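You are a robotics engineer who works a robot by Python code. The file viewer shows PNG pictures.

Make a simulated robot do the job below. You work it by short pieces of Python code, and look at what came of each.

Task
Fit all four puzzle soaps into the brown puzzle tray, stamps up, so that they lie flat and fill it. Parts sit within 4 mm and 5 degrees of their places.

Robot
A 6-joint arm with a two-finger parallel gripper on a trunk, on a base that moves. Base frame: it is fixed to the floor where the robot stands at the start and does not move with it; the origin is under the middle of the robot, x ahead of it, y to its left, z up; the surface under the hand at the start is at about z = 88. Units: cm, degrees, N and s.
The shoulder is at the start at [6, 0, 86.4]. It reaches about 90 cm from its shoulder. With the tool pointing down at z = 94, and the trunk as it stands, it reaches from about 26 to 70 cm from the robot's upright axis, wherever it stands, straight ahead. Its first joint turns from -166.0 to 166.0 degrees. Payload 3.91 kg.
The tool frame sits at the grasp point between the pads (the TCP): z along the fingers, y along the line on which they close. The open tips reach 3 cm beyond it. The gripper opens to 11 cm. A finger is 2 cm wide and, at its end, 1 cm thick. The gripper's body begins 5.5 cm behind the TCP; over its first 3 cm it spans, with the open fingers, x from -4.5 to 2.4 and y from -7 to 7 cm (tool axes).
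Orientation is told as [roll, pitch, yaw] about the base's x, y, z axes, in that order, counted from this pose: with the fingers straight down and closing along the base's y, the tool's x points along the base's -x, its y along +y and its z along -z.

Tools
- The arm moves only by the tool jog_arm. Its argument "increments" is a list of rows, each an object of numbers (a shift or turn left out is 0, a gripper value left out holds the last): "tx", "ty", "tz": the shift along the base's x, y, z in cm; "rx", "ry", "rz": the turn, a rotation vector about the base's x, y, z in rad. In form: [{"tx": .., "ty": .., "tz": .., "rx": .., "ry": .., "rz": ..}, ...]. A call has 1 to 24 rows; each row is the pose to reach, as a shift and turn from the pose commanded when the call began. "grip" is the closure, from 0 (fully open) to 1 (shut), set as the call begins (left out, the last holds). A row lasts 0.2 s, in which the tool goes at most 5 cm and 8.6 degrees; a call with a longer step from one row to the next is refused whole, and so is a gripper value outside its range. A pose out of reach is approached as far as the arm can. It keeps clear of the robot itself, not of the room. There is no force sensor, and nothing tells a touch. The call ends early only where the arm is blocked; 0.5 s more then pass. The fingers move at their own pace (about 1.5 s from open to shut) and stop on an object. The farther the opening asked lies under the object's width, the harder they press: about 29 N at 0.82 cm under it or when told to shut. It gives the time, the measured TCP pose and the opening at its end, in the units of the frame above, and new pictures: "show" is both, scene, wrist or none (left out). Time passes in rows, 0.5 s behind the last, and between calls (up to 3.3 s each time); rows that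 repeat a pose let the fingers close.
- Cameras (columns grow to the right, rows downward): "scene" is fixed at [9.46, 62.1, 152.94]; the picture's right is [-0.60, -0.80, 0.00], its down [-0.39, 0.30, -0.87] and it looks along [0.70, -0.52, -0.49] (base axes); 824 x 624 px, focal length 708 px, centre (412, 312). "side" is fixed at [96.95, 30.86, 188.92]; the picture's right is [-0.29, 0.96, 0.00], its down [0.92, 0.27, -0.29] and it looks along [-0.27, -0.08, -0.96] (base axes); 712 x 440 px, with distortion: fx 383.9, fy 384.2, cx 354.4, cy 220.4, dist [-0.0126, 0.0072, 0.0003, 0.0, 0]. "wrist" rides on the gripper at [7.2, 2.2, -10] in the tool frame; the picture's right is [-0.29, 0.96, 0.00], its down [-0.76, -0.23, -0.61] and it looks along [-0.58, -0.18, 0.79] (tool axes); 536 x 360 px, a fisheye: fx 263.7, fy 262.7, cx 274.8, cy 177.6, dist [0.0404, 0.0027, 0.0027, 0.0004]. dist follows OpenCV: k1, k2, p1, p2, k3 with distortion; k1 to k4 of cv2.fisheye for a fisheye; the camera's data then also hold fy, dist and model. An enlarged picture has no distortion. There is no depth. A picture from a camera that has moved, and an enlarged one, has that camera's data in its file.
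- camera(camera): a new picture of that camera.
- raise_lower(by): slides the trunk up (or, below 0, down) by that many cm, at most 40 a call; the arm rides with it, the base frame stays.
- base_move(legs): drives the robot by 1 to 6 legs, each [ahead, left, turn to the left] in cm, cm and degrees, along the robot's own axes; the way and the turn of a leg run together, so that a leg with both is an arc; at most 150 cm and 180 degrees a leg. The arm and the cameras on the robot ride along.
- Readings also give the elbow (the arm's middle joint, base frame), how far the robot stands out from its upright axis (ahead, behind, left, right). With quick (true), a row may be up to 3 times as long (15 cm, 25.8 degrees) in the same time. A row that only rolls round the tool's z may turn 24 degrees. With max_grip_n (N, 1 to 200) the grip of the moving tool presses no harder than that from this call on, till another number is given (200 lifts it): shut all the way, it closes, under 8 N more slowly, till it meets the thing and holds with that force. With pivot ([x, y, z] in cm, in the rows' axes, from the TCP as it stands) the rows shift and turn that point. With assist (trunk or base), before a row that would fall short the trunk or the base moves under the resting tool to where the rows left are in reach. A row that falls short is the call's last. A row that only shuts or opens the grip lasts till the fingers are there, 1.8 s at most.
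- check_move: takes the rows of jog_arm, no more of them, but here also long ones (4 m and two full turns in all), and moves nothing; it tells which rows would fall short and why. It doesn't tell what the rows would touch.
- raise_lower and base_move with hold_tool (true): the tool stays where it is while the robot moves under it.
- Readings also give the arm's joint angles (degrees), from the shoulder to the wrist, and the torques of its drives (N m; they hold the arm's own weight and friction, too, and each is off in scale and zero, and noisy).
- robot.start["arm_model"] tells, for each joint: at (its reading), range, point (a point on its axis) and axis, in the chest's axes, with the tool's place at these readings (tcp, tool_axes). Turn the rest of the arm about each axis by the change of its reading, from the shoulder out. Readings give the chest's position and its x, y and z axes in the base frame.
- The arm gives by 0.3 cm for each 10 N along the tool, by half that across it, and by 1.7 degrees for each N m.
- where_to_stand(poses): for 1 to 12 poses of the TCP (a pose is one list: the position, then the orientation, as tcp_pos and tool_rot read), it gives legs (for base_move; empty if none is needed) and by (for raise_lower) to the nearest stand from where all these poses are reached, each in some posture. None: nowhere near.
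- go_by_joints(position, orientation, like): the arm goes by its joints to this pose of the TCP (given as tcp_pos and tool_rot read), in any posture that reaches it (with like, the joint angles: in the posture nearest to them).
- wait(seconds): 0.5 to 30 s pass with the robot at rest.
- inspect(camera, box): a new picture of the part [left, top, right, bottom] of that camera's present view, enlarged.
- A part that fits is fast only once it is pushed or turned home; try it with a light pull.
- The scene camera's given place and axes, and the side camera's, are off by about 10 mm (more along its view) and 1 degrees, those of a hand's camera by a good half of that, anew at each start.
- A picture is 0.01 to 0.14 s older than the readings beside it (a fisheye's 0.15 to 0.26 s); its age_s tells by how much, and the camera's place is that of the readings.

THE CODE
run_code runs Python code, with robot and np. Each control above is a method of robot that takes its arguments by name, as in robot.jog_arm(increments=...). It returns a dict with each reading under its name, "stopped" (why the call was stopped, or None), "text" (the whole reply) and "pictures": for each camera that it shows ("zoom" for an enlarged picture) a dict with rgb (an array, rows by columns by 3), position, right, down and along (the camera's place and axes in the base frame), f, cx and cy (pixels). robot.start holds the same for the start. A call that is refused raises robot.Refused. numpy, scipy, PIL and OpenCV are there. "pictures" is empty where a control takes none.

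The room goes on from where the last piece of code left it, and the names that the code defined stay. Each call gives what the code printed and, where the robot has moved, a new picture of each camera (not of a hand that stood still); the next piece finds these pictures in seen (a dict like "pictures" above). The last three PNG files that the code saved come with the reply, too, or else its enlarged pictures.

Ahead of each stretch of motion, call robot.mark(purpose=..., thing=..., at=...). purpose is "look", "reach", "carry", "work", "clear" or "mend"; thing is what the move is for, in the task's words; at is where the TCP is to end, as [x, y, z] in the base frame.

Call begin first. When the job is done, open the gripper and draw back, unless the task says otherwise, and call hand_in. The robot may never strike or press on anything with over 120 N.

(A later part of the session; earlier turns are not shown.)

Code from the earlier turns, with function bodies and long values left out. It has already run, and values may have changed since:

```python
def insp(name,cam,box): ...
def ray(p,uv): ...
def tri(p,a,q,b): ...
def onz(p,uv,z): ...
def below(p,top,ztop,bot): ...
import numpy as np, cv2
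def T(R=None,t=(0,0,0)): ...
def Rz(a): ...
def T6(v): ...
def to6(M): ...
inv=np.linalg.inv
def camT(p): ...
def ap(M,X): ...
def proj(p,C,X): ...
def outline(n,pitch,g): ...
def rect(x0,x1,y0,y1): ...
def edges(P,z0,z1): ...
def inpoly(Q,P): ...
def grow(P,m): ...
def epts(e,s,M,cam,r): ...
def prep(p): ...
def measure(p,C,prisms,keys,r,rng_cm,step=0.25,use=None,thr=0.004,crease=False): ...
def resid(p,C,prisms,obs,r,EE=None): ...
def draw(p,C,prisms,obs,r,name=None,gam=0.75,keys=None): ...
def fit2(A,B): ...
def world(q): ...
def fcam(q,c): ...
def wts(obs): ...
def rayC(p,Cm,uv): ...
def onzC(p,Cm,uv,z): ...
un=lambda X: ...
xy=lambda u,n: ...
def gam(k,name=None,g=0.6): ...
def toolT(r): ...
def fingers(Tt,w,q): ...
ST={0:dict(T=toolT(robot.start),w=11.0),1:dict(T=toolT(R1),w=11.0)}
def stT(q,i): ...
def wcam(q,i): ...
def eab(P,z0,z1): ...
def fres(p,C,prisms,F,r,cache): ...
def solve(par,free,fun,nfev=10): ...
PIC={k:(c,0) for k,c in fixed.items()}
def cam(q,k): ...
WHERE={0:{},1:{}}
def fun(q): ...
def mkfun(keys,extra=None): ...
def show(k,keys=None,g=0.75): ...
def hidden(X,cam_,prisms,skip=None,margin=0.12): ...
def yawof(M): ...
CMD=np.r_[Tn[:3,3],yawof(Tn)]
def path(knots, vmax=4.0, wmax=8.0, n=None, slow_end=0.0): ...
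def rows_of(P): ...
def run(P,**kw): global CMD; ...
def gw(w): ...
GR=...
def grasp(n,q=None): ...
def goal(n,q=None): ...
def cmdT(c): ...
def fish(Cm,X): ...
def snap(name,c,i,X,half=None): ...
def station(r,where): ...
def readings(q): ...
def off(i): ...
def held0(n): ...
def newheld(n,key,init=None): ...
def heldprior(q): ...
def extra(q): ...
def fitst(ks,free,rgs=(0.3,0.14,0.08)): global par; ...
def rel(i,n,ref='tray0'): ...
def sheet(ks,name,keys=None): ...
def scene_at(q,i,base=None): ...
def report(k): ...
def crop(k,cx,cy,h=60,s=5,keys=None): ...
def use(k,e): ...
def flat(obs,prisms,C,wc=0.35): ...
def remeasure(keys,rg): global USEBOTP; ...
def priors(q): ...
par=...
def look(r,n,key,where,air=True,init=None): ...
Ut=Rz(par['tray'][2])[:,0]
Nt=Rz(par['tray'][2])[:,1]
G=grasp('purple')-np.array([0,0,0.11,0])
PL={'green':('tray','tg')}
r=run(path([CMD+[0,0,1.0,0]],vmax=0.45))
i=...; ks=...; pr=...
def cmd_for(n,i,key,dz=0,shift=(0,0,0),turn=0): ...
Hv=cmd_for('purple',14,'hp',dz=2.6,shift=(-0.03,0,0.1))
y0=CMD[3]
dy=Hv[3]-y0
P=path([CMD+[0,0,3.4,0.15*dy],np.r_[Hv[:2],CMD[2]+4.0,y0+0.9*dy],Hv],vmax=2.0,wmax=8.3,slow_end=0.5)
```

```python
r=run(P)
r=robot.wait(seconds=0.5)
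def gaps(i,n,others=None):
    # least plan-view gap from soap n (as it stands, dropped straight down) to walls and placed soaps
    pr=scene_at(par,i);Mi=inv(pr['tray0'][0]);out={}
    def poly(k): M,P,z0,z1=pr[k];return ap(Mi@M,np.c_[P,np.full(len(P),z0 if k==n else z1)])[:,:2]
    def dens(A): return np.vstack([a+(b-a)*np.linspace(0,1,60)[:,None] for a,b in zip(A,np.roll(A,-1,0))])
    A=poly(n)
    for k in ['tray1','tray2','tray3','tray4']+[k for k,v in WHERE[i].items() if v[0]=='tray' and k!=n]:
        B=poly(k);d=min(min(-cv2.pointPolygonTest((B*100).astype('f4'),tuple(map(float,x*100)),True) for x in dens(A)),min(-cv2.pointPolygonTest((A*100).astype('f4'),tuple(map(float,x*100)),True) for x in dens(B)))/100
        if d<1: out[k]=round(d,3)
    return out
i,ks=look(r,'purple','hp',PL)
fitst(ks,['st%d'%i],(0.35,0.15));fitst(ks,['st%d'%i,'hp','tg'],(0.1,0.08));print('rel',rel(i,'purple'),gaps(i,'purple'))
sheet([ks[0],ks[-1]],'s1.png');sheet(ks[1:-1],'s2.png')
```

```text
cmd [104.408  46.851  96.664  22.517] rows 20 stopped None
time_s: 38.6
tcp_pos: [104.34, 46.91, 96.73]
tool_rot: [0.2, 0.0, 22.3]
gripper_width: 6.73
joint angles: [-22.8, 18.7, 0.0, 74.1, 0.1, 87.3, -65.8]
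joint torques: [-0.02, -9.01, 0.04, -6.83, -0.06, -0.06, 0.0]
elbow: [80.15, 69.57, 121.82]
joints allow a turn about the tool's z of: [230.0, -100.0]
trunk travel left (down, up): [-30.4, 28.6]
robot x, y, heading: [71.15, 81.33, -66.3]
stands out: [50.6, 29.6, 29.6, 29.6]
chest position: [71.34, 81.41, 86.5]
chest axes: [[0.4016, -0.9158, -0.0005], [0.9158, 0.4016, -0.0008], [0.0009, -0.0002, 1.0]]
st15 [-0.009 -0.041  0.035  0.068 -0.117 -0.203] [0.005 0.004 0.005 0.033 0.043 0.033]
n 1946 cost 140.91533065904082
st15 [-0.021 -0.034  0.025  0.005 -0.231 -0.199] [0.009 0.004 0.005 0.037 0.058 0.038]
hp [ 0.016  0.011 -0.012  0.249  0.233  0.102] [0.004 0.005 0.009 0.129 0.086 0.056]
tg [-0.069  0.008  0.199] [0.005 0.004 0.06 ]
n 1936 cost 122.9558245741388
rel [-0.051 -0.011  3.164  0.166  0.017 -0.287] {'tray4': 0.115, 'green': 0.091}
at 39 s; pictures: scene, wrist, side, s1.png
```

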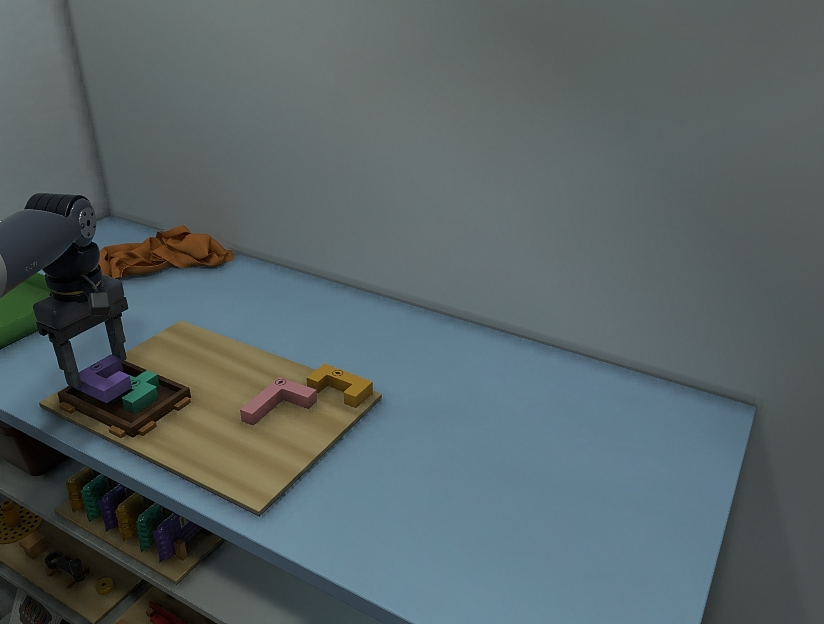

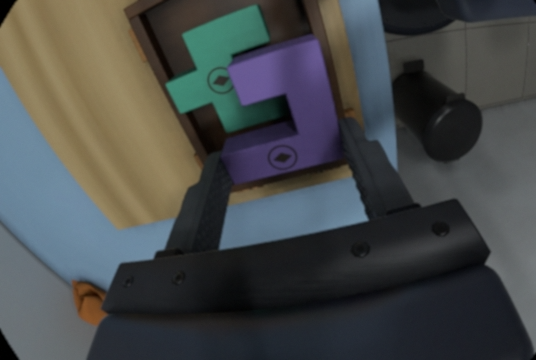

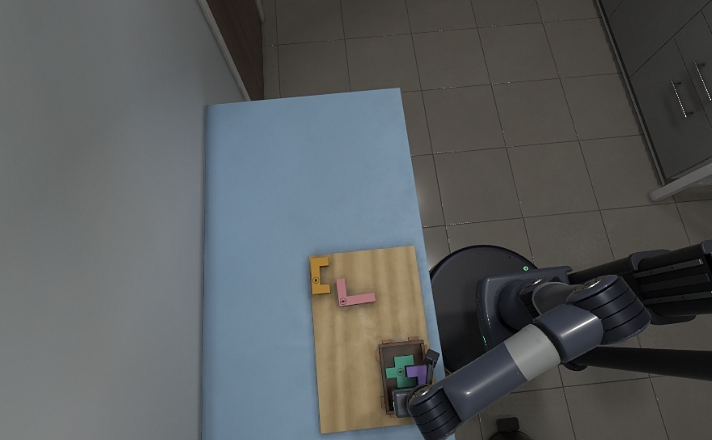

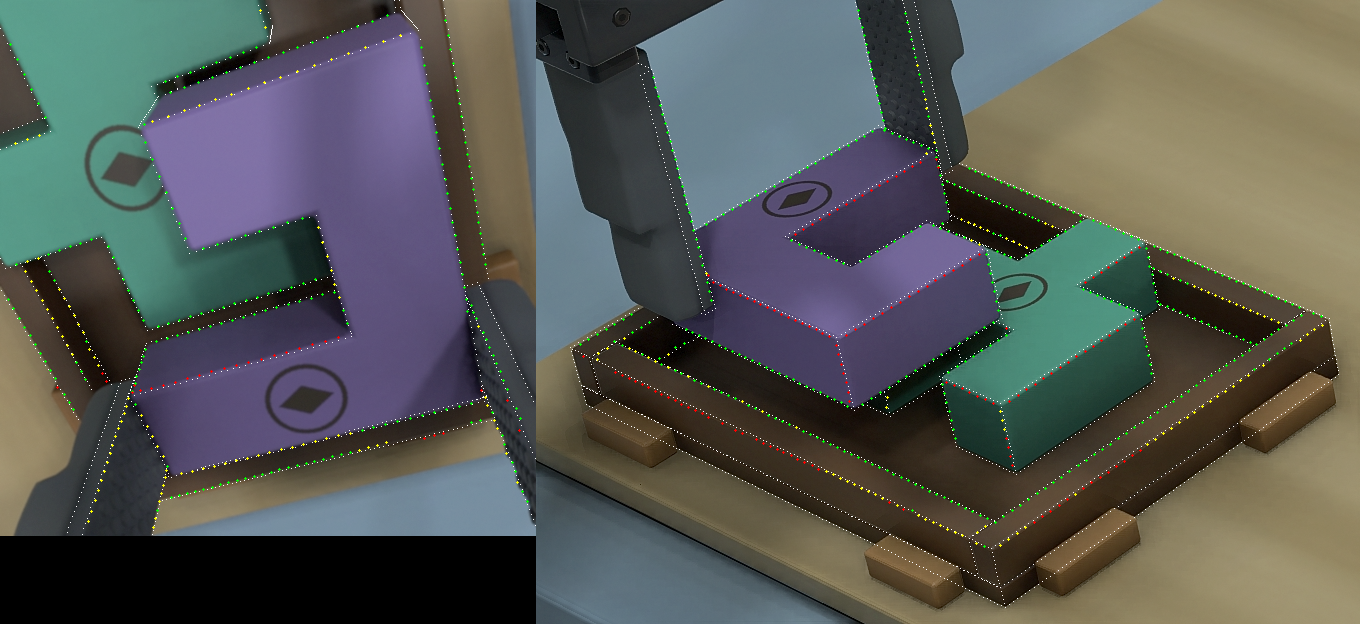

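```python
Gp=cmd_for('purple',15,'hp',dz=-0.04,shift=(-0.05,0,-0.05));print(Gp-CMD)
robot.mark(purpose='carry',thing='purple puzzle soap',at=Gp[:3].tolist())
r=run(path([Gp],vmax=0.55,slow_end=0.8))
r=robot.wait(seconds=0.5)
i,ks=look(r,'purple','hp',PL,air=False,init=par['st15'])
fitst(ks,['st%d'%i],(0.25,0.12));fitst(ks,['st%d'%i,'hp','tg'],(0.08,));print('rel',rel(i,'purple'),gaps(i,'purple'))
sheet([ks[0],ks[-1]],'s1.png')
```

```text
[-0.003  0.01  -2.594  0.237]
cmd [104.405  46.862  94.07   22.754] rows 8 stopped None
time_s: 40.9
tcp_pos: [104.44, 46.91, 94.16]
tool_rot: [0.2, 0.0, 22.7]
gripper_width: 6.73
joint angles: [-22.9, 19.4, 0.0, 77.5, 0.1, 83.2, -66.2]
joint torques: [-0.3, -8.68, -0.01, -6.98, -0.06, -0.02, 0.01]
elbow: [80.43, 69.38, 121.96]
joints allow a turn about the tool's z of: [230.0, -100.0]
trunk travel left (down, up): [-30.4, 28.6]
robot x, y, heading: [71.15, 81.33, -66.3]
stands out: [50.6, 29.6, 29.6, 29.6]
chest position: [71.35, 81.4, 86.5]
chest axes: [[0.4016, -0.9158, -0.0006], [0.9158, 0.4016, -0.0008], [0.001, -0.0002, 1.0]]
st16 [ 0.023 -0.007  0.126  0.066 -0.188  0.054] [0.005 0.003 0.005 0.043 0.047 0.036]
n 1887 cost 144.28277172809754
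st16 [ 0.034 -0.008  0.124  0.063 -0.115  0.024] [0.008 0.004 0.005 0.046 0.063 0.041]
hp [ 0.049  0.015 -0.038  0.564 -0.148  0.409] [0.008 0.006 0.011 0.153 0.123 0.089]
tg [-0.06   0.005  0.184] [0.005 0.004 0.062]
n 1860 cost 125.9316902600231
rel [ 0.032  0.032  0.672  0.577 -0.278  0.48 ] {'tray4': 0.092, 'green': 0.02}
at 41 s; pictures: scene, wrist, side, s1.png
```

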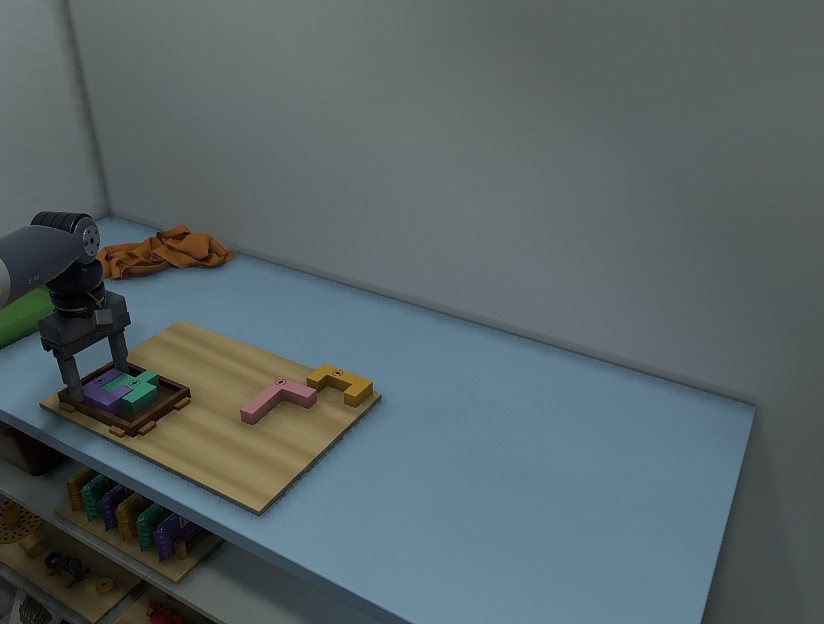

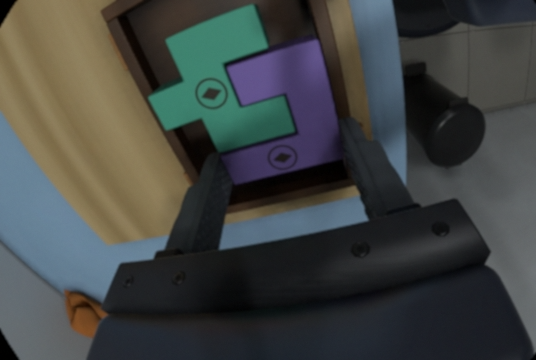

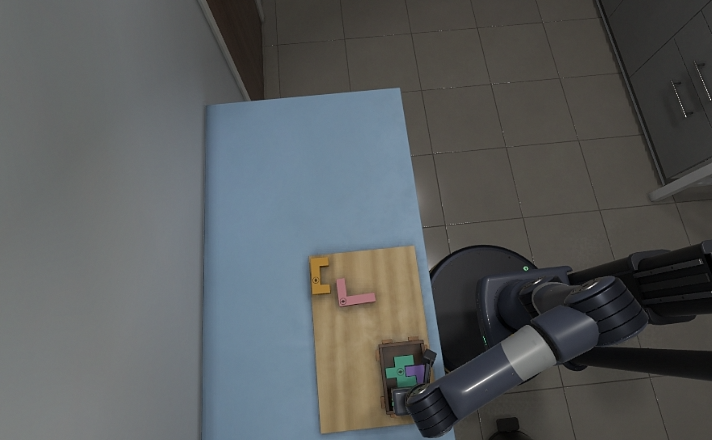

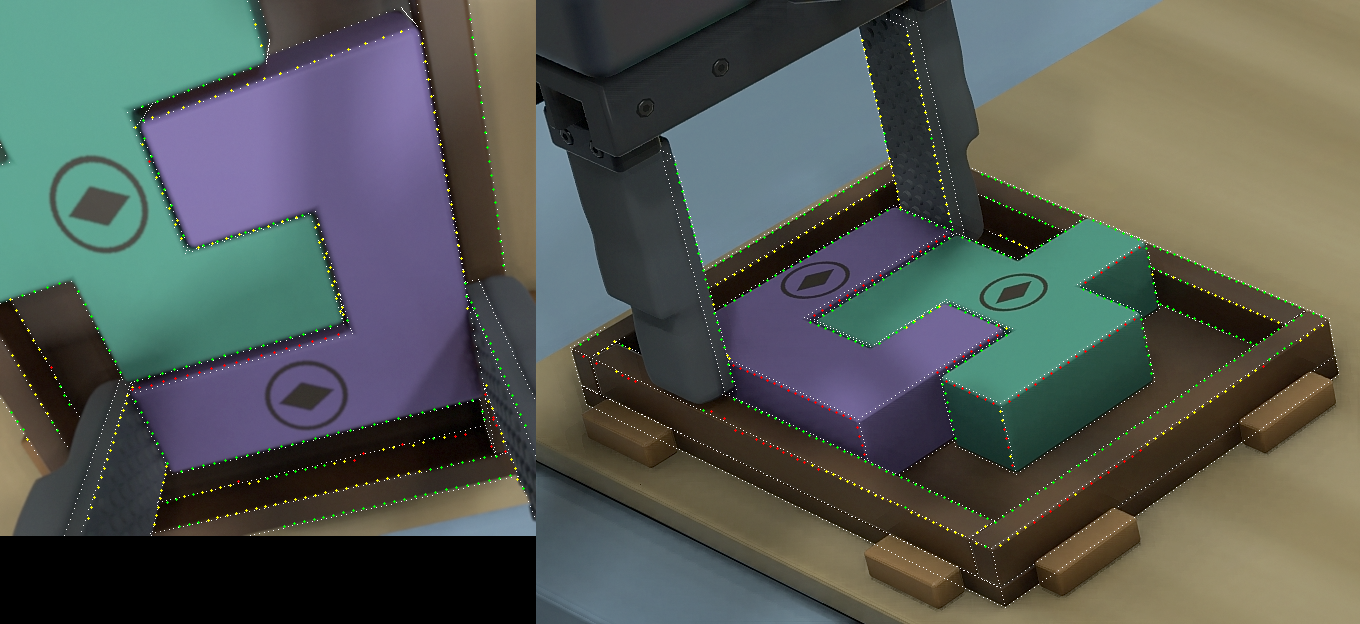

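```python
robot.mark(purpose='clear',thing='purple puzzle soap',at=(CMD[:3]+[0,0,3]).tolist())
r=run([CMD],grip=gw(7.9))
G=grasp('pink')-np.array([0,0,0.11,0])
robot.mark(purpose='reach',thing='pink puzzle soap',at=G[:3].tolist())
P=path([CMD+[0,0,2.2,0],CMD+[0,0,3.8,0],np.r_[G[:2],CMD[2]+3.8,G[3]],G+[0,0,2,0],G],vmax=3.6,slow_end=1.4);print(P)
r=run(P,grip=0.0)
r=robot.wait(seconds=0.5)
par['tp']=np.array([0.01,0.01,0.2]);PL={'green':('tray','tg'),'purple':('tray','tp')}
i=station(r,PL);pr=scene_at(par,i)
ks=[snap('w%d_h'%i,'w',i,ap(pr['pink'][0],[4,0,2]),95),snap('c%d'%i,'scene',i,ap(stT(par,i),[0,0,3])),snap('c%d_t'%i,'scene',i,ap(pr['tray0'][0],[0,0,2.5]),72),snap('s%d_t'%i,'side',i,ap(pr['tray0'][0],[0,0,2]),64)]
fitst(ks,['st%d'%i],(0.3,0.14));fitst(ks,['st%d'%i,'tg','tp'],(0.06,0.05));print(to6(inv(stT(par,i))@pr['pink'][0]@inv(held0('pink'))))
sheet(ks[:2],'s1.png');sheet(ks[2:],'s2.png')
```

```text
cmd [104.405  46.862  94.07   22.754] rows 1 stopped None
time_s: 42.0
tcp_pos: [104.45, 46.92, 94.39]
tool_rot: [0.2, 0.0, 22.7]
gripper_width: 7.92
joint angles: [-23.0, 19.3, 0.0, 77.5, 0.0, 83.3, -66.1]
joint torques: [0.06, -8.39, 0.0, -6.9, -0.01, -0.02, -0.03]
elbow: [80.62, 69.54, 122.02]
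joints allow a turn about the tool's z of: [230.0, -100.0]
trunk travel left (down, up): [-30.4, 28.6]
robot x, y, heading: [71.15, 81.33, -66.3]
stands out: [50.6, 29.6, 29.6, 29.6]
chest position: [71.34, 81.41, 86.5]
chest axes: [[0.4016, -0.9158, -0.0005], [0.9158, 0.4016, -0.0008], [0.0009, -0.0001, 1.0]]
[[104.405  46.862  95.158  22.754]
 [103.994  46.397  97.389  22.81 ]
 [101.741  43.85   97.723  23.115]
 [ 99.477  41.29   97.83   23.423]
 [ 97.212  38.728  97.867  23.73 ]
 [ 94.946  36.166  97.861  24.038]
 [ 92.681  33.605  97.792  24.345]
 [ 90.42   31.048  97.601  24.652]
 [ 88.443  28.813  97.091  24.921]
 [ 88.094  28.418  95.189  24.968]
 [ 88.094  28.418  93.864  24.968]
 [ 88.094  28.418  93.394  24.968]]
cmd [88.094 28.418 93.394 24.968] rows 12 stopped None
time_s: 44.7
tcp_pos: [88.12, 28.5, 93.42]
tool_rot: [-0.1, 0.0, 24.9]
gripper_width: 11.01
joint angles: [6.8, 30.9, 0.0, 62.8, 0.1, 86.0, -98.1]
joint torques: [0.38, -11.59, -0.05, -6.75, -0.05, -0.06, -0.04]
elbow: [78.5, 60.31, 119.11]
joints allow a turn about the tool's z of: [270.0, -70.0]
trunk travel left (down, up): [-30.4, 28.6]
robot x, y, heading: [71.14, 81.33, -66.3]
stands out: [62.3, 29.6, 29.6, 29.6]
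chest position: [71.32, 81.37, 86.5]
chest axes: [[0.4016, -0.9158, -0.0008], [0.9158, 0.4016, -0.0003], [0.0006, -0.0006, 1.0]]
st17 [ 0.046  0.007  0.05  -0.194 -0.018 -0.055] [0.009 0.005 0.012 0.076 0.105 0.048]
n 1653 cost 128.9507982256677
st17 [ 0.046  0.007  0.05  -0.194 -0.018 -0.056] [0.009 0.005 0.012 0.076 0.105 0.048]
tg [-0.059  0.01   0.241] [0.004 0.005 0.08 ]
tp [ 0.031 -0.012  0.126] [0.005 0.005 0.113]
n 1600 cost 104.75532693281042
[ 0.045  0.013 -0.06  -0.184 -0.065 -0.056]
at 45 s; pictures: scene, wrist, side, s1.png, s2.png
```

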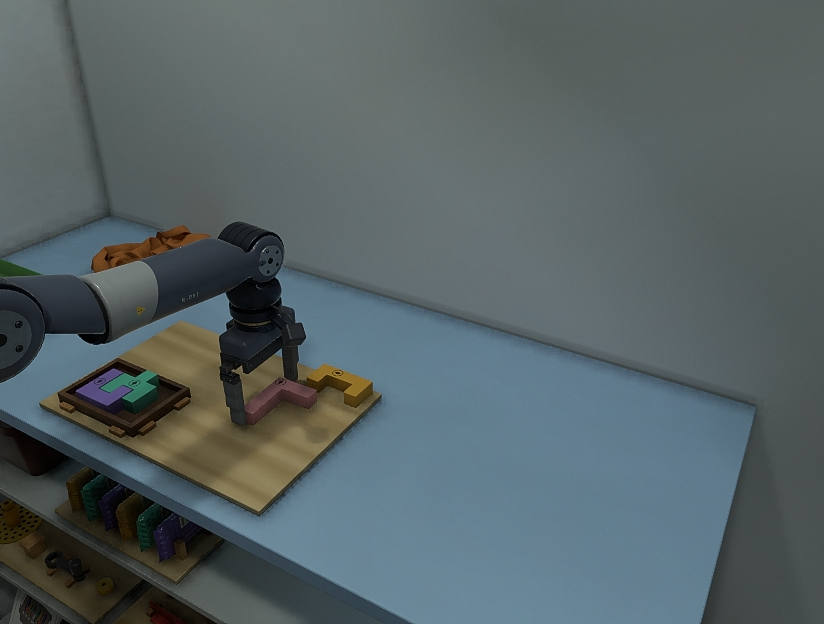

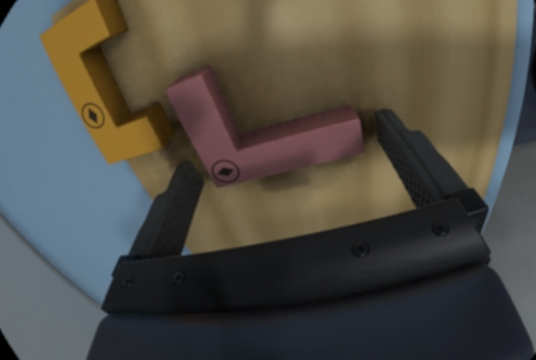

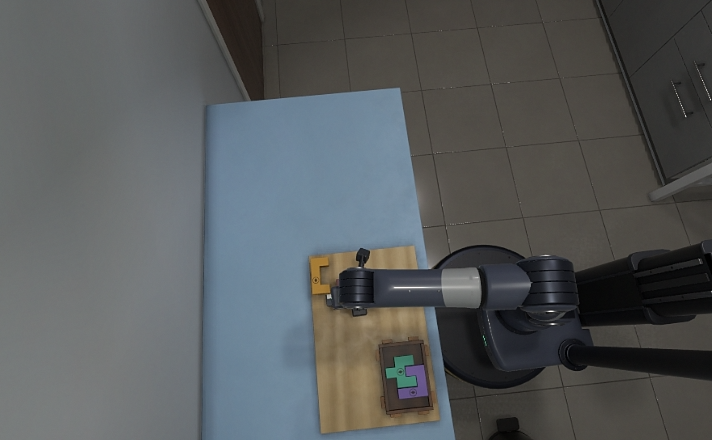

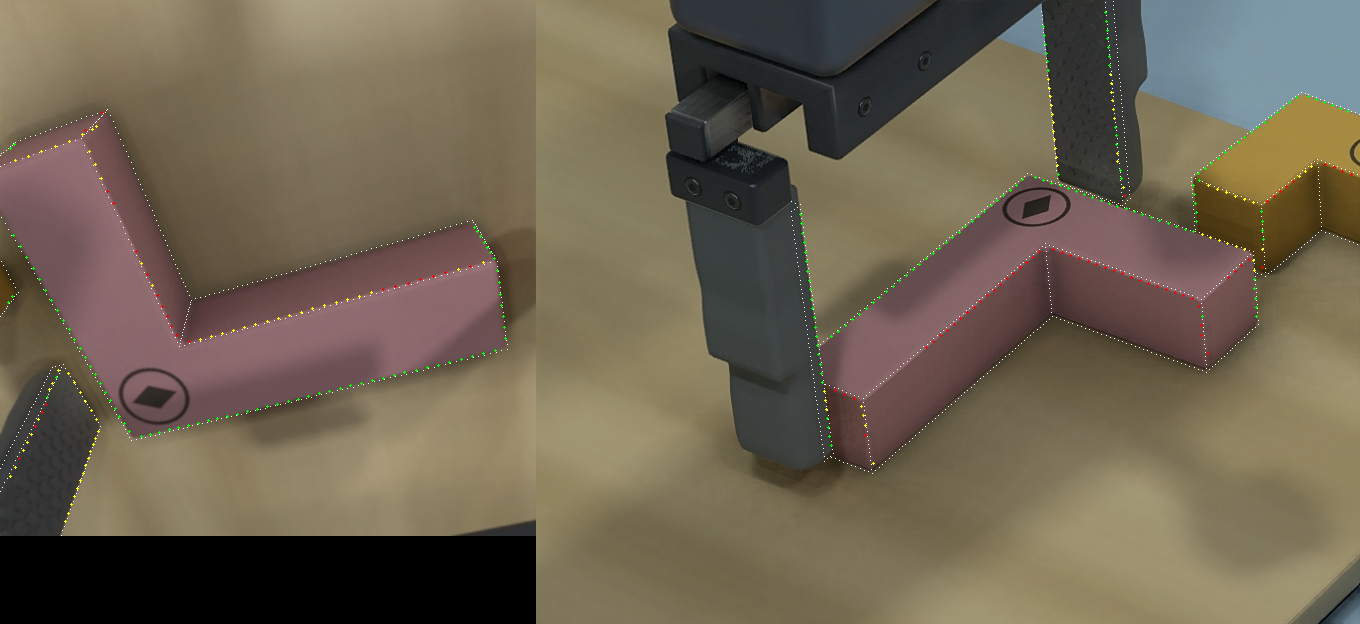

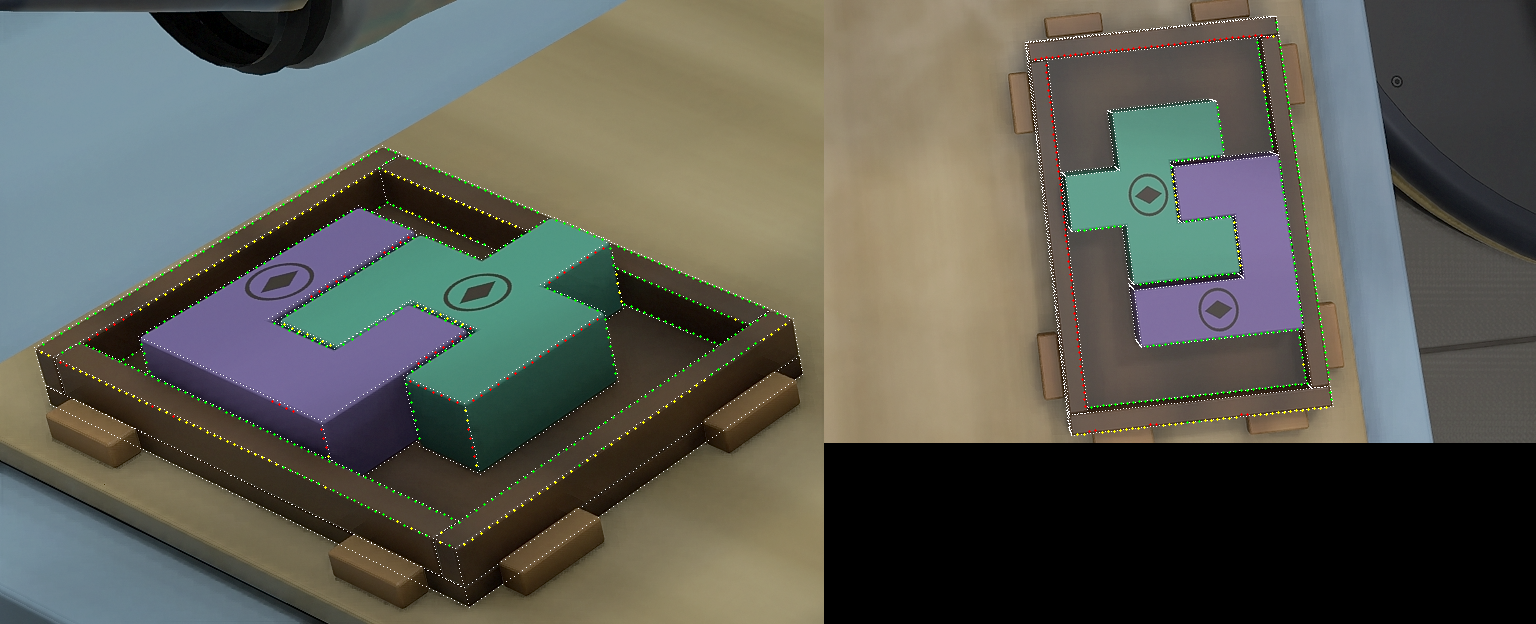

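```python
r=run([CMD],grip=1.0)
assert 8.9<r['gripper_width']<9.2
newheld('pink','hk',np.array([-0.045,0,0.06,0.18,0.06,0.0]));WHERE[17]=dict(PL)
WHERE[17]['pink']=('held','hk');Hv=cmd_for('pink',17,'hk',dz=2.6,shift=(0.015,0,0));WHERE[17]=dict(PL)
Hv[:2]+=par['st17'][:2]-[0.01,-0.02];print(Hv)
robot.mark(purpose='carry',thing='pink puzzle soap',at=goal('pink')[:3].tolist())
c0=CMD.copy();CMD=c0+[0,0,0.55,0]
P=path([CMD+[0,0,2.5,0],CMD+[0,0,4.0,0],np.r_[Hv[:2],CMD[2]+4.0,Hv[3]],Hv],vmax=2.6,slow_end=1.2);CMD=c0
P=np.vstack([c0+[0,0,0.15,0],c0+[0,0,0.55,0],P]);print(P)
r=run(P)
r=robot.wait(seconds=0.5)
if r['gripper_width']>8.8:
    i,ks=look(r,'pink','hk',PL)
    fitst(ks,['st%d'%i,'hk'],(0.25,0.12,0.07));print('rel',rel(i,'pink'),gaps(i,'pink'))
    sheet([ks[0],ks[-1]],'s1.png');sheet(ks[1:-1],'s2.png')
```

```text
cmd [88.094 28.418 93.394 24.968] rows 1 stopped None
time_s: 46.3
tcp_pos: [88.24, 28.39, 93.5]
tool_rot: [0.0, 0.0, 24.9]
gripper_width: 9.04
joint angles: [6.8, 31.0, 0.0, 62.6, 0.0, 86.2, -98.0]
joint torques: [0.41, -10.64, -0.09, -6.34, -0.1, 0.0, -0.04]
elbow: [78.37, 60.52, 118.95]
joints allow a turn about the tool's z of: [270.0, -70.0]
trunk travel left (down, up): [-30.4, 28.6]
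robot x, y, heading: [71.15, 81.33, -66.3]
stands out: [61.3, 29.6, 29.6, 29.6]
chest position: [71.32, 81.37, 86.5]
chest axes: [[0.4017, -0.9158, -0.0007], [0.9158, 0.4017, -0.0003], [0.0006, -0.0005, 1.0]]
[107.091  46.765  96.61   22.763]
[[ 88.094  28.418  93.544  24.968]
 [ 88.094  28.418  93.944  24.968]
 [ 88.094  28.418  94.725  24.968]
 [ 88.094  28.418  96.621  24.968]
 [ 89.371  29.652  97.643  24.82 ]
 [ 91.133  31.353  97.802  24.615]
 [ 92.898  33.057  97.881  24.41 ]
 [ 94.663  34.762  97.922  24.206]
 [ 96.428  36.467  97.941  24.001]
 [ 98.194  38.172  97.942  23.796]
 [ 99.959  39.877  97.92   23.591]
 [101.724  41.582  97.861  23.386]
 [103.488  43.285  97.747  23.181]
 [105.13   44.871  97.547  22.991]
 [106.298  45.999  97.27   22.855]
 [106.963  46.641  96.902  22.778]
 [107.091  46.765  96.61   22.763]]
cmd [107.091  46.765  96.61   22.763] rows 17 stopped None
time_s: 50.1
tcp_pos: [107.0, 46.8, 96.83]
tool_rot: [0.0, 0.3, 22.8]
gripper_width: 9.04
joint angles: [-25.3, 21.7, 0.0, 70.0, -0.1, 88.5, -63.8]
joint torques: [-0.03, -9.79, -0.02, -6.86, 0.01, -0.03, -0.02]
elbow: [81.6, 68.97, 121.42]
joints allow a turn about the tool's z of: [230.0, -100.0]
trunk travel left (down, up): [-30.4, 28.6]
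robot x, y, heading: [71.14, 81.33, -66.3]
stands out: [52.0, 29.6, 29.6, 29.6]
chest position: [71.35, 81.41, 86.5]
chest axes: [[0.4017, -0.9158, -0.0006], [0.9158, 0.4017, -0.0008], [0.001, -0.0002, 1.0]]
st18 [-0.121  0.052  0.198 -0.019  0.173  0.077] [0.009 0.005 0.008 0.049 0.09  0.039]
hk [-0.044  0.045  0.041  0.12   0.191 -0.131] [0.004 0.005 0.012 0.109 0.128 0.067]
n 1789 cost 94.88777875764069
rel [-0.085  0.167  3.326  0.17   0.358  0.003] {'tray2': 0.214, 'tray3': 0.299, 'tray4': -0.035, 'green': -0.035, 'purple': -0.052}
at 51 s; pictures: scene, wrist, side, s1.png, s2.png
```

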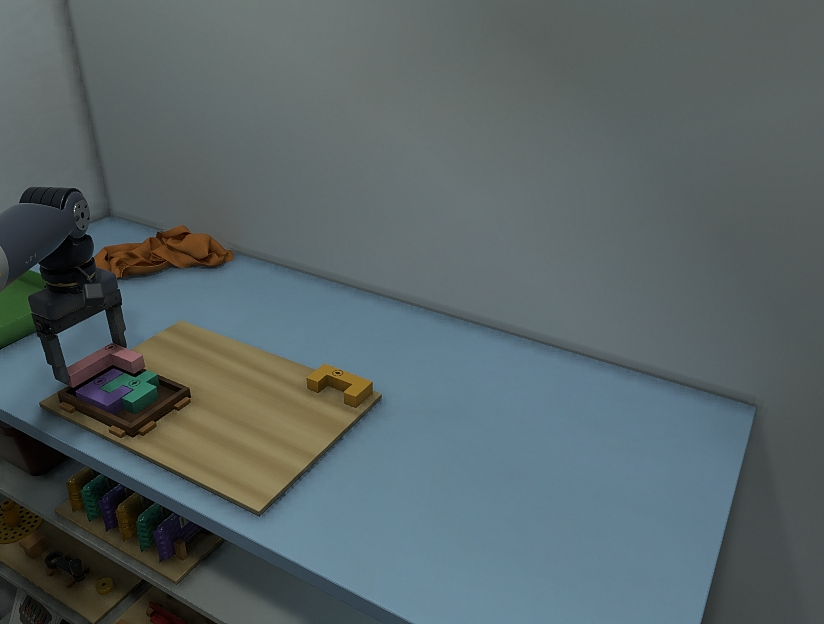

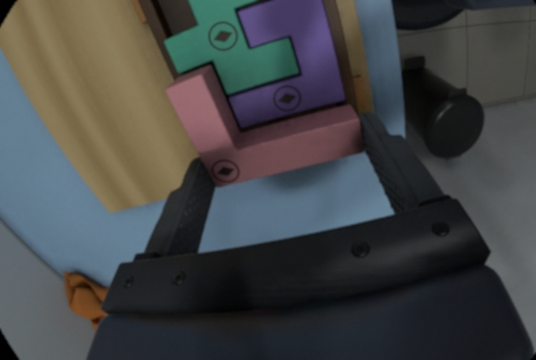

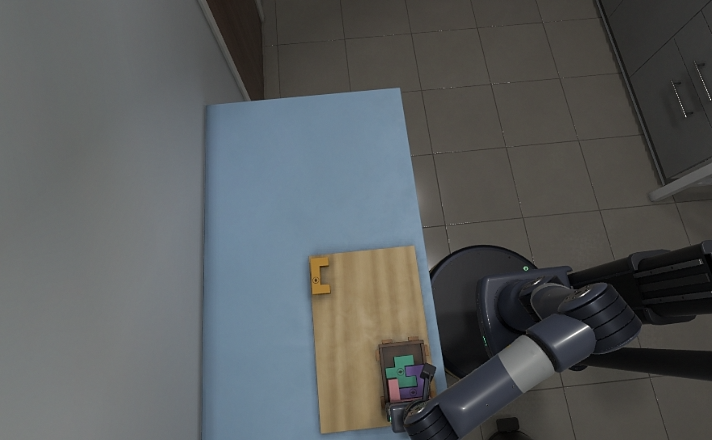

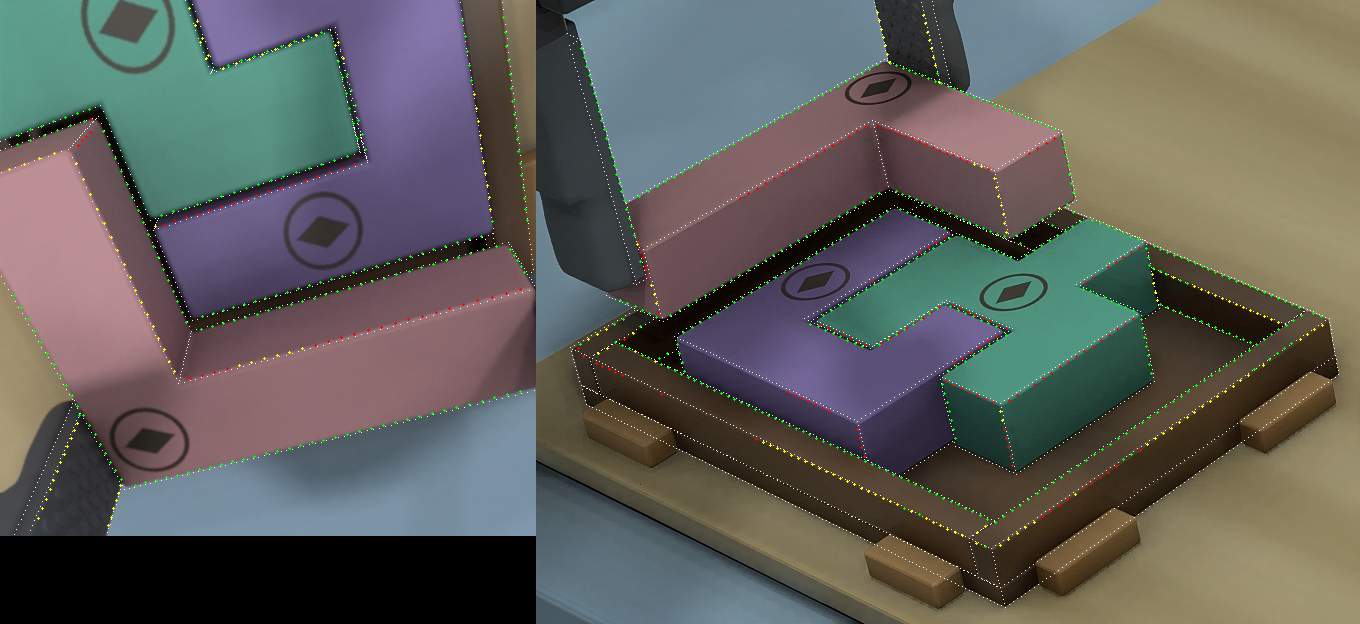

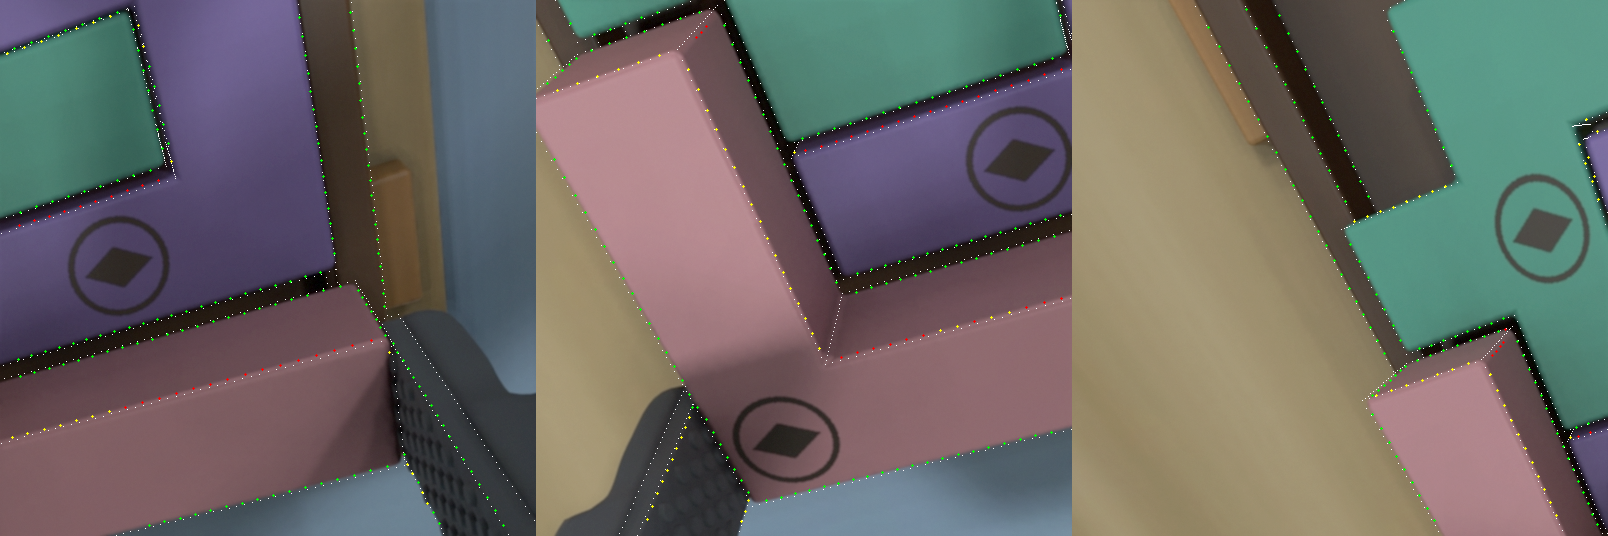

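```python
Gp=CMD+np.array([0.10,-0.085,-0.33,0.0])
r=run([(CMD+Gp)/2+[0.02,-0.017,0,0],Gp])
r=robot.wait(seconds=0.5)
i,ks=look(r,'pink','hk',PL,init=par['st18'])
fitst(ks,['st%d'%i],(0.2,0.1,0.07));print('rel',rel(i,'pink'),gaps(i,'pink'))
sheet([ks[0],ks[-1]],'s1.png')
```

```text
cmd [107.191  46.68   96.28   22.763] rows 2 stopped None
time_s: 51.2
tcp_pos: [107.2, 46.79, 96.45]
tool_rot: [0.0, 0.2, 22.8]
gripper_width: 9.04
joint angles: [-25.4, 22.1, 0.0, 69.9, -0.2, 88.1, -63.8]
joint torques: [-0.12, -9.49, -0.05, -6.86, -0.01, -0.09, 0.0]
elbow: [81.87, 68.56, 121.16]
joints allow a turn about the tool's z of: [230.0, -100.0]
trunk travel left (down, up): [-30.4, 28.6]
robot x, y, heading: [71.15, 81.33, -66.3]
stands out: [52.2, 29.6, 29.6, 29.6]
chest position: [71.36, 81.4, 86.5]
chest axes: [[0.4016, -0.9158, -0.0006], [0.9158, 0.4016, -0.0009], [0.001, -0.0002, 1.0]]
st19 [-0.012  0.013  0.132  0.059  0.186  0.128] [0.008 0.004 0.006 0.047 0.086 0.039]
n 1799 cost 110.22550464658752
rel [ 0.061 -0.022  2.93   0.246  0.34   0.053] {'tray2': 0.064, 'tray3': 0.104, 'tray4': 0.154, 'green': 0.16, 'purple': 0.14}
at 52 s; pictures: scene, wrist, side, s1.png
```

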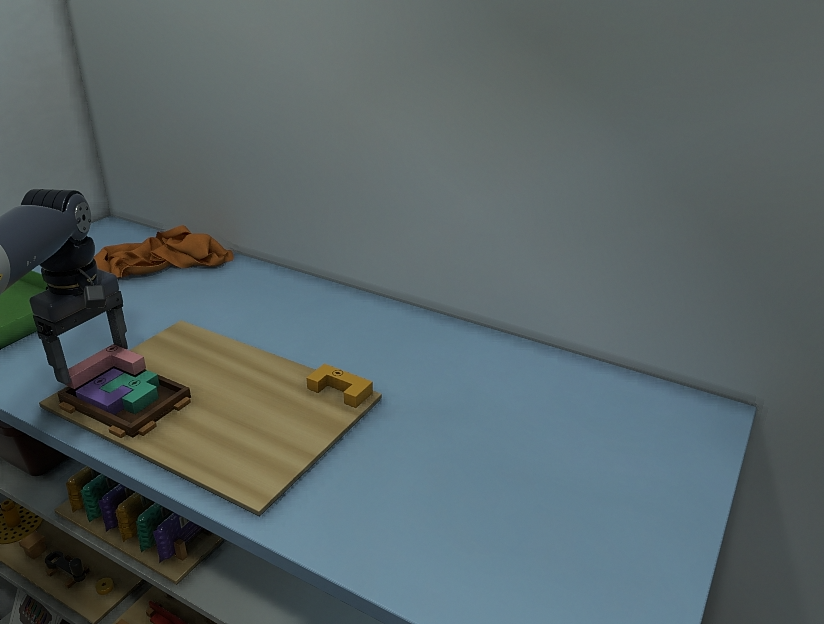

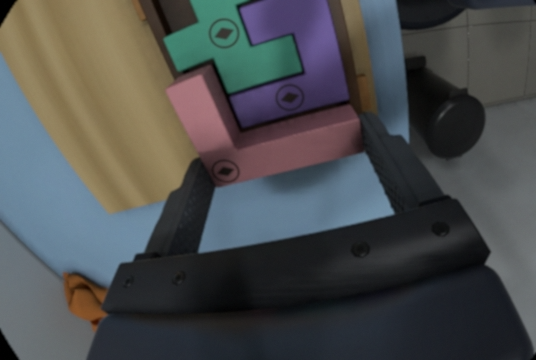

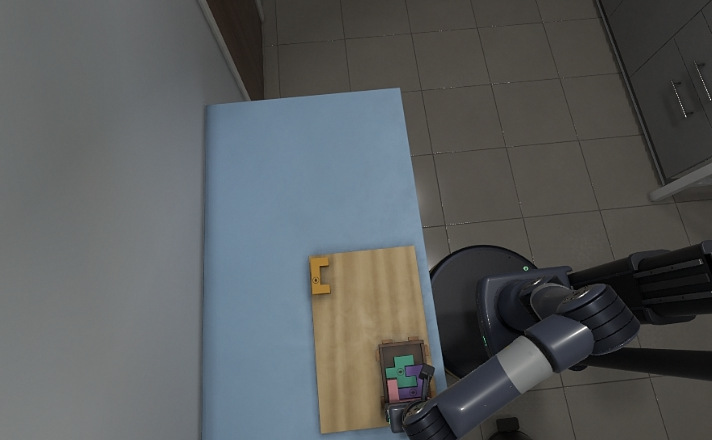

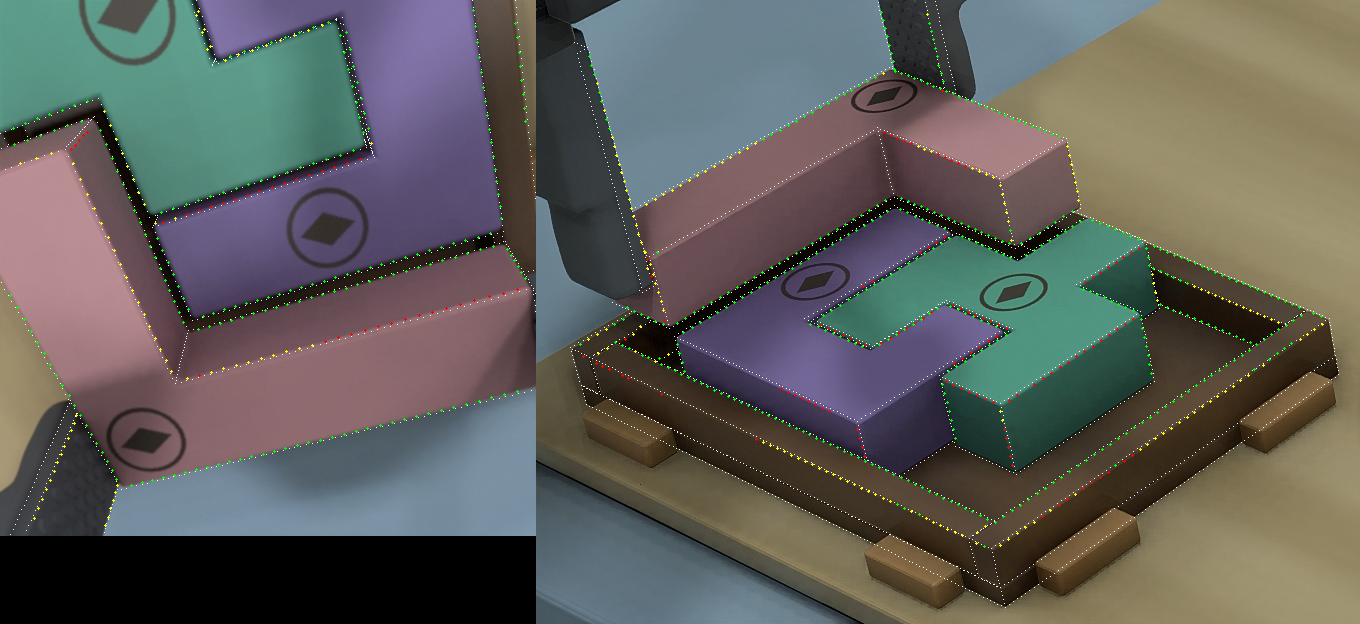

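```python
d=np.r_[-0.085*Ut+0.02*Nt,0]
zs=[-0.15,-0.45,-0.8,-1.15,-1.5,-1.85,-2.13,-2.28,-2.32];fs=[0.1,0.4,0.9,1,1,1,1,1,1]
P=np.array([CMD+d*f+[0,0,z,0] for z,f in zip(zs,fs)])
robot.mark(purpose='carry',thing='pink puzzle soap',at=P[-1][:3].tolist())
r=run(P)
r=robot.wait(seconds=0.5)
i,ks=look(r,'pink','hk',PL,air=False,init=par['st19'])
fitst(ks,['st%d'%i],(0.2,0.1,0.06));print('rel',rel(i,'pink'),gaps(i,'pink'))
sheet([ks[0],ks[-1]],'s1.png')
```

```text
cmd [107.105  46.666  93.96   22.763] rows 9 stopped None
time_s: 53.8
tcp_pos: [107.09, 46.72, 94.27]
tool_rot: [0.0, 0.3, 22.8]
gripper_width: 9.04
joint angles: [-25.1, 22.7, 0.0, 73.3, -0.1, 84.2, -63.9]
joint torques: [-0.43, -9.7, 0.08, -6.68, -0.1, -0.09, 0.01]
elbow: [82.23, 68.33, 121.28]
joints allow a turn about the tool's z of: [230.0, -100.0]
trunk travel left (down, up): [-30.4, 28.6]
robot x, y, heading: [71.15, 81.33, -66.3]
stands out: [52.2, 29.6, 29.6, 29.6]
chest position: [71.35, 81.4, 86.5]
chest axes: [[0.4016, -0.9158, -0.0006], [0.9158, 0.4016, -0.0009], [0.001, -0.0002, 1.0]]
st20 [-0.046 -0.014  0.178 -0.032  0.035  0.102] [0.005 0.003 0.006 0.051 0.064 0.037]
n 1594 cost 107.2003389447433
rel [-0.058 -0.026  0.655  0.104  0.236  0.027] {'tray2': 0.184, 'tray3': 0.104, 'tray4': 0.157, 'green': 0.106, 'purple': 0.029}
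at 54 s; pictures: scene, wrist, side, s1.png
```

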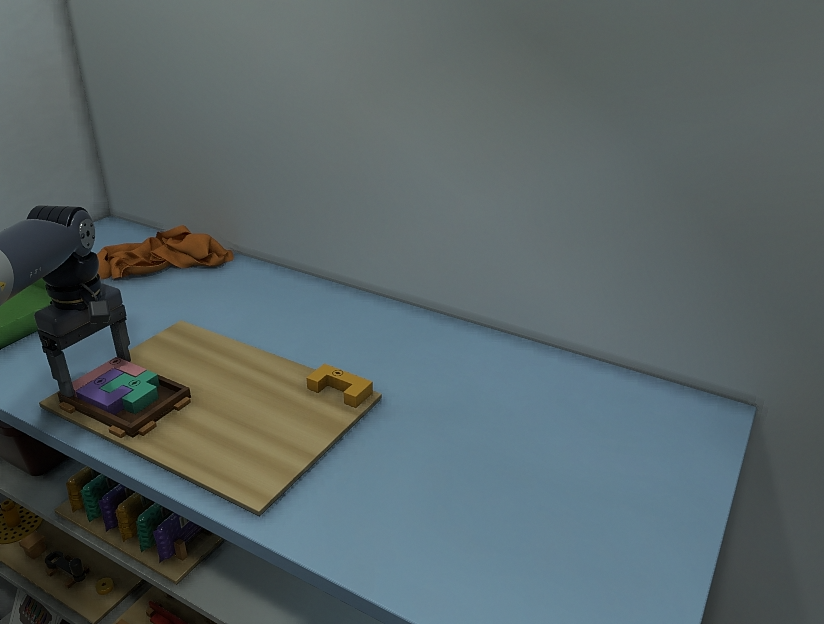

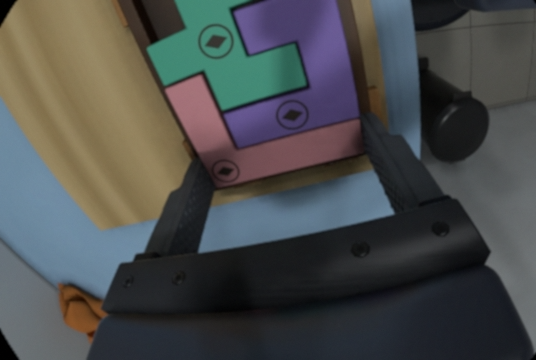

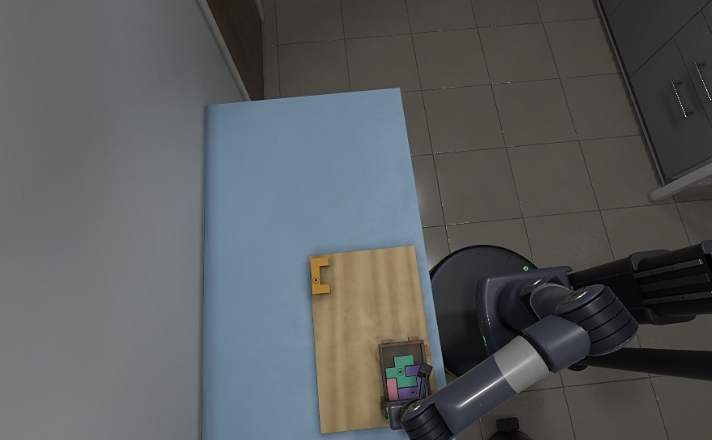

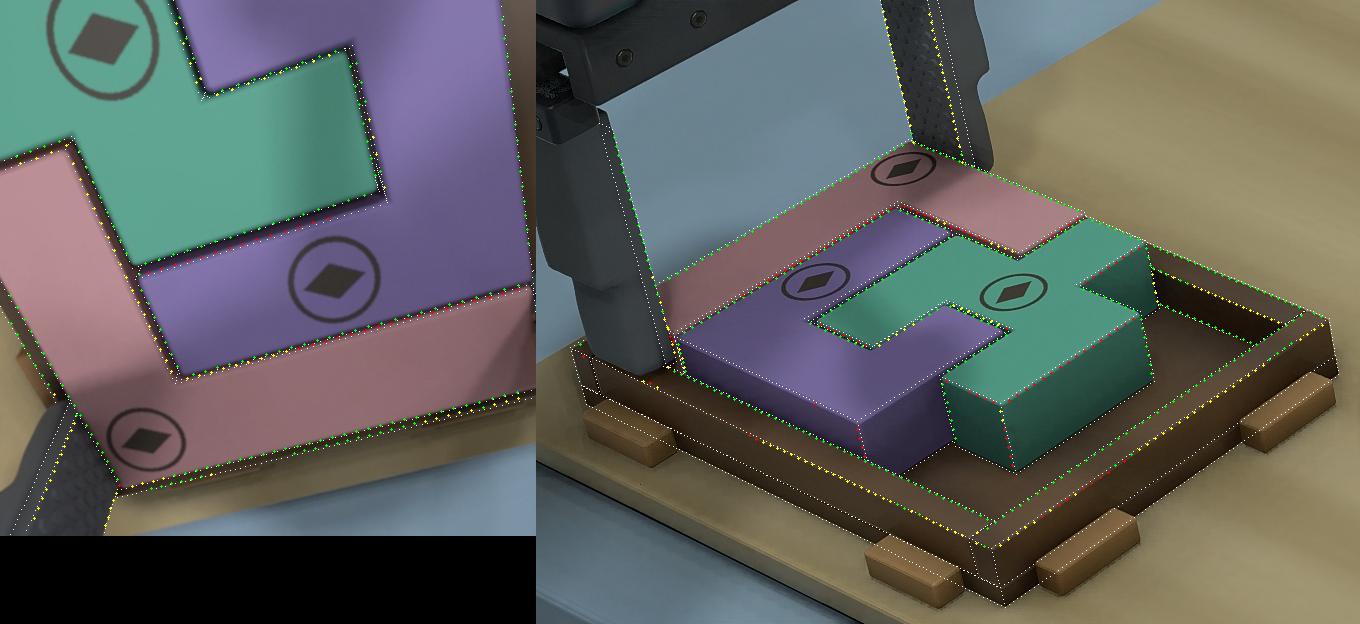

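```python
robot.mark(purpose='clear',thing='pink puzzle soap',at=(CMD[:3]+[0,0,3]).tolist())
r=run([CMD],grip=0.0)
GR['yellow']['p']=(-5.0,0)
G=grasp('yellow')-np.array([0,0,0.08,0])
robot.mark(purpose='reach',thing='yellow puzzle soap',at=G[:3].tolist())
P=path([CMD+[0,0,2.2,0],CMD+[0,0,3.8,0],np.r_[G[:2],CMD[2]+3.8,G[3]],G+[0,0,2,0],G],vmax=3.6,wmax=8.3,slow_end=1.4);print(P)
print(robot.check_move(increments=rows_of(P))['text'])
r=run(P)
r=robot.wait(seconds=0.5)
par['tk']=np.array([-0.058,-0.026,0.03]);PL={'green':('tray','tg'),'purple':('tray','tp'),'pink':('tray','tk')}
i=station(r,PL);pr=scene_at(par,i)
ks=[snap('w%d_h'%i,'w',i,ap(pr['yellow'][0],[-4.6,0,2]),100),snap('c%d'%i,'scene',i,ap(stT(par,i),[0,0,3])),snap('c%d_t'%i,'scene',i,ap(pr['tray0'][0],[0,0,2.5]),72),snap('s%d_t'%i,'side',i,ap(pr['tray0'][0],[0,0,2]),64)]
fitst(ks,['st%d'%i],(0.3,0.14));fitst(ks,['st%d'%i,'tg','tp','tk'],(0.05,));dY=to6(inv(held0('yellow'))@inv(stT(par,i))@pr['yellow'][0]);print(dY)
sheet(ks[:2],'s1.png');sheet(ks[2:],'s2.png')
```

```text
cmd [107.105  46.666  93.96   22.763] rows 1 stopped None
time_s: 54.9
tcp_pos: [107.14, 46.67, 94.26]
tool_rot: [0.1, 0.3, 22.8]
gripper_width: 11.0
joint angles: [-25.2, 22.8, 0.0, 73.1, -0.2, 84.3, -63.9]
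joint torques: [-0.36, -9.23, -0.04, -6.78, -0.04, -0.05, 0.0]
elbow: [82.41, 68.75, 121.01]
joints allow a turn about the tool's z of: [230.0, -100.0]
trunk travel left (down, up): [-30.4, 28.6]
robot x, y, heading: [71.15, 81.33, -66.3]
stands out: [53.3, 29.6, 29.6, 29.6]
chest position: [71.35, 81.4, 86.5]
chest axes: [[0.4016, -0.9158, -0.0006], [0.9158, 0.4016, -0.0009], [0.001, -0.0002, 1.0]]
[[107.105  46.666  95.07   22.763]
 [106.688  46.109  97.242  21.027]
 [104.757  43.528  97.529  12.985]
 [102.826  40.948  97.648   4.943]
 [100.895  38.368  97.711  -3.099]
 [ 98.964  35.788  97.745 -11.141]
 [ 97.033  33.207  97.759 -19.183]
 [ 95.102  30.627  97.757 -27.224]
 [ 93.17   28.047  97.734 -35.266]
 [ 91.239  25.467  97.682 -43.308]
 [ 89.308  22.886  97.583 -51.35 ]
 [ 87.377  20.306  97.397 -59.392]
 [ 85.663  18.016  97.01  -66.529]
 [ 85.232  17.439  95.255 -68.327]
 [ 85.232  17.439  93.903 -68.327]
 [ 85.232  17.439  93.424 -68.327]]
every row is in reach
cmd [ 85.232  17.439  93.424 -68.327] rows 16 stopped None
time_s: 58.6
tcp_pos: [85.17, 17.37, 93.42]
tool_rot: [-0.2, 0.2, -68.3]
gripper_width: 11.0
joint angles: [12.5, 49.8, 0.0, 32.1, -0.1, 98.2, -10.4]
joint torques: [0.33, -14.45, -0.06, -6.74, 0.05, -0.09, -0.05]
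elbow: [78.38, 50.65, 112.29]
joints allow a turn about the tool's z of: [180.0, -160.0]
trunk travel left (down, up): [-30.4, 28.6]
robot x, y, heading: [71.14, 81.33, -66.3]
stands out: [68.9, 29.6, 29.6, 29.6]
chest position: [71.21, 81.29, 86.42]
chest axes: [[0.4016, -0.9158, -0.0011], [0.9158, 0.4016, -0.0001], [0.0006, -0.001, 1.0]]
st21 [ 0.015 -0.038 -0.019  0.143  0.192 -0.06 ] [0.008 0.006 0.011 0.088 0.098 0.054]
n 1429 cost 170.9525728231247
st21 [ 0.015 -0.038 -0.019  0.143  0.192 -0.06 ] [0.008 0.006 0.011 0.088 0.098 0.054]
tg [-0.059  0.025  0.5  ] [0.004 0.006 0.091]
tp [ 0.028 -0.008  0.038] [0.006 0.007 0.136]
tk [-0.075 -0.044 -0.117] [0.007 0.012 0.136]
n 1377 cost 130.86398574322297
[ 0.026 -0.004  0.081 -0.125  0.204  0.06 ]
at 59 s; pictures: scene, wrist, side, s1.png, s2.png
```

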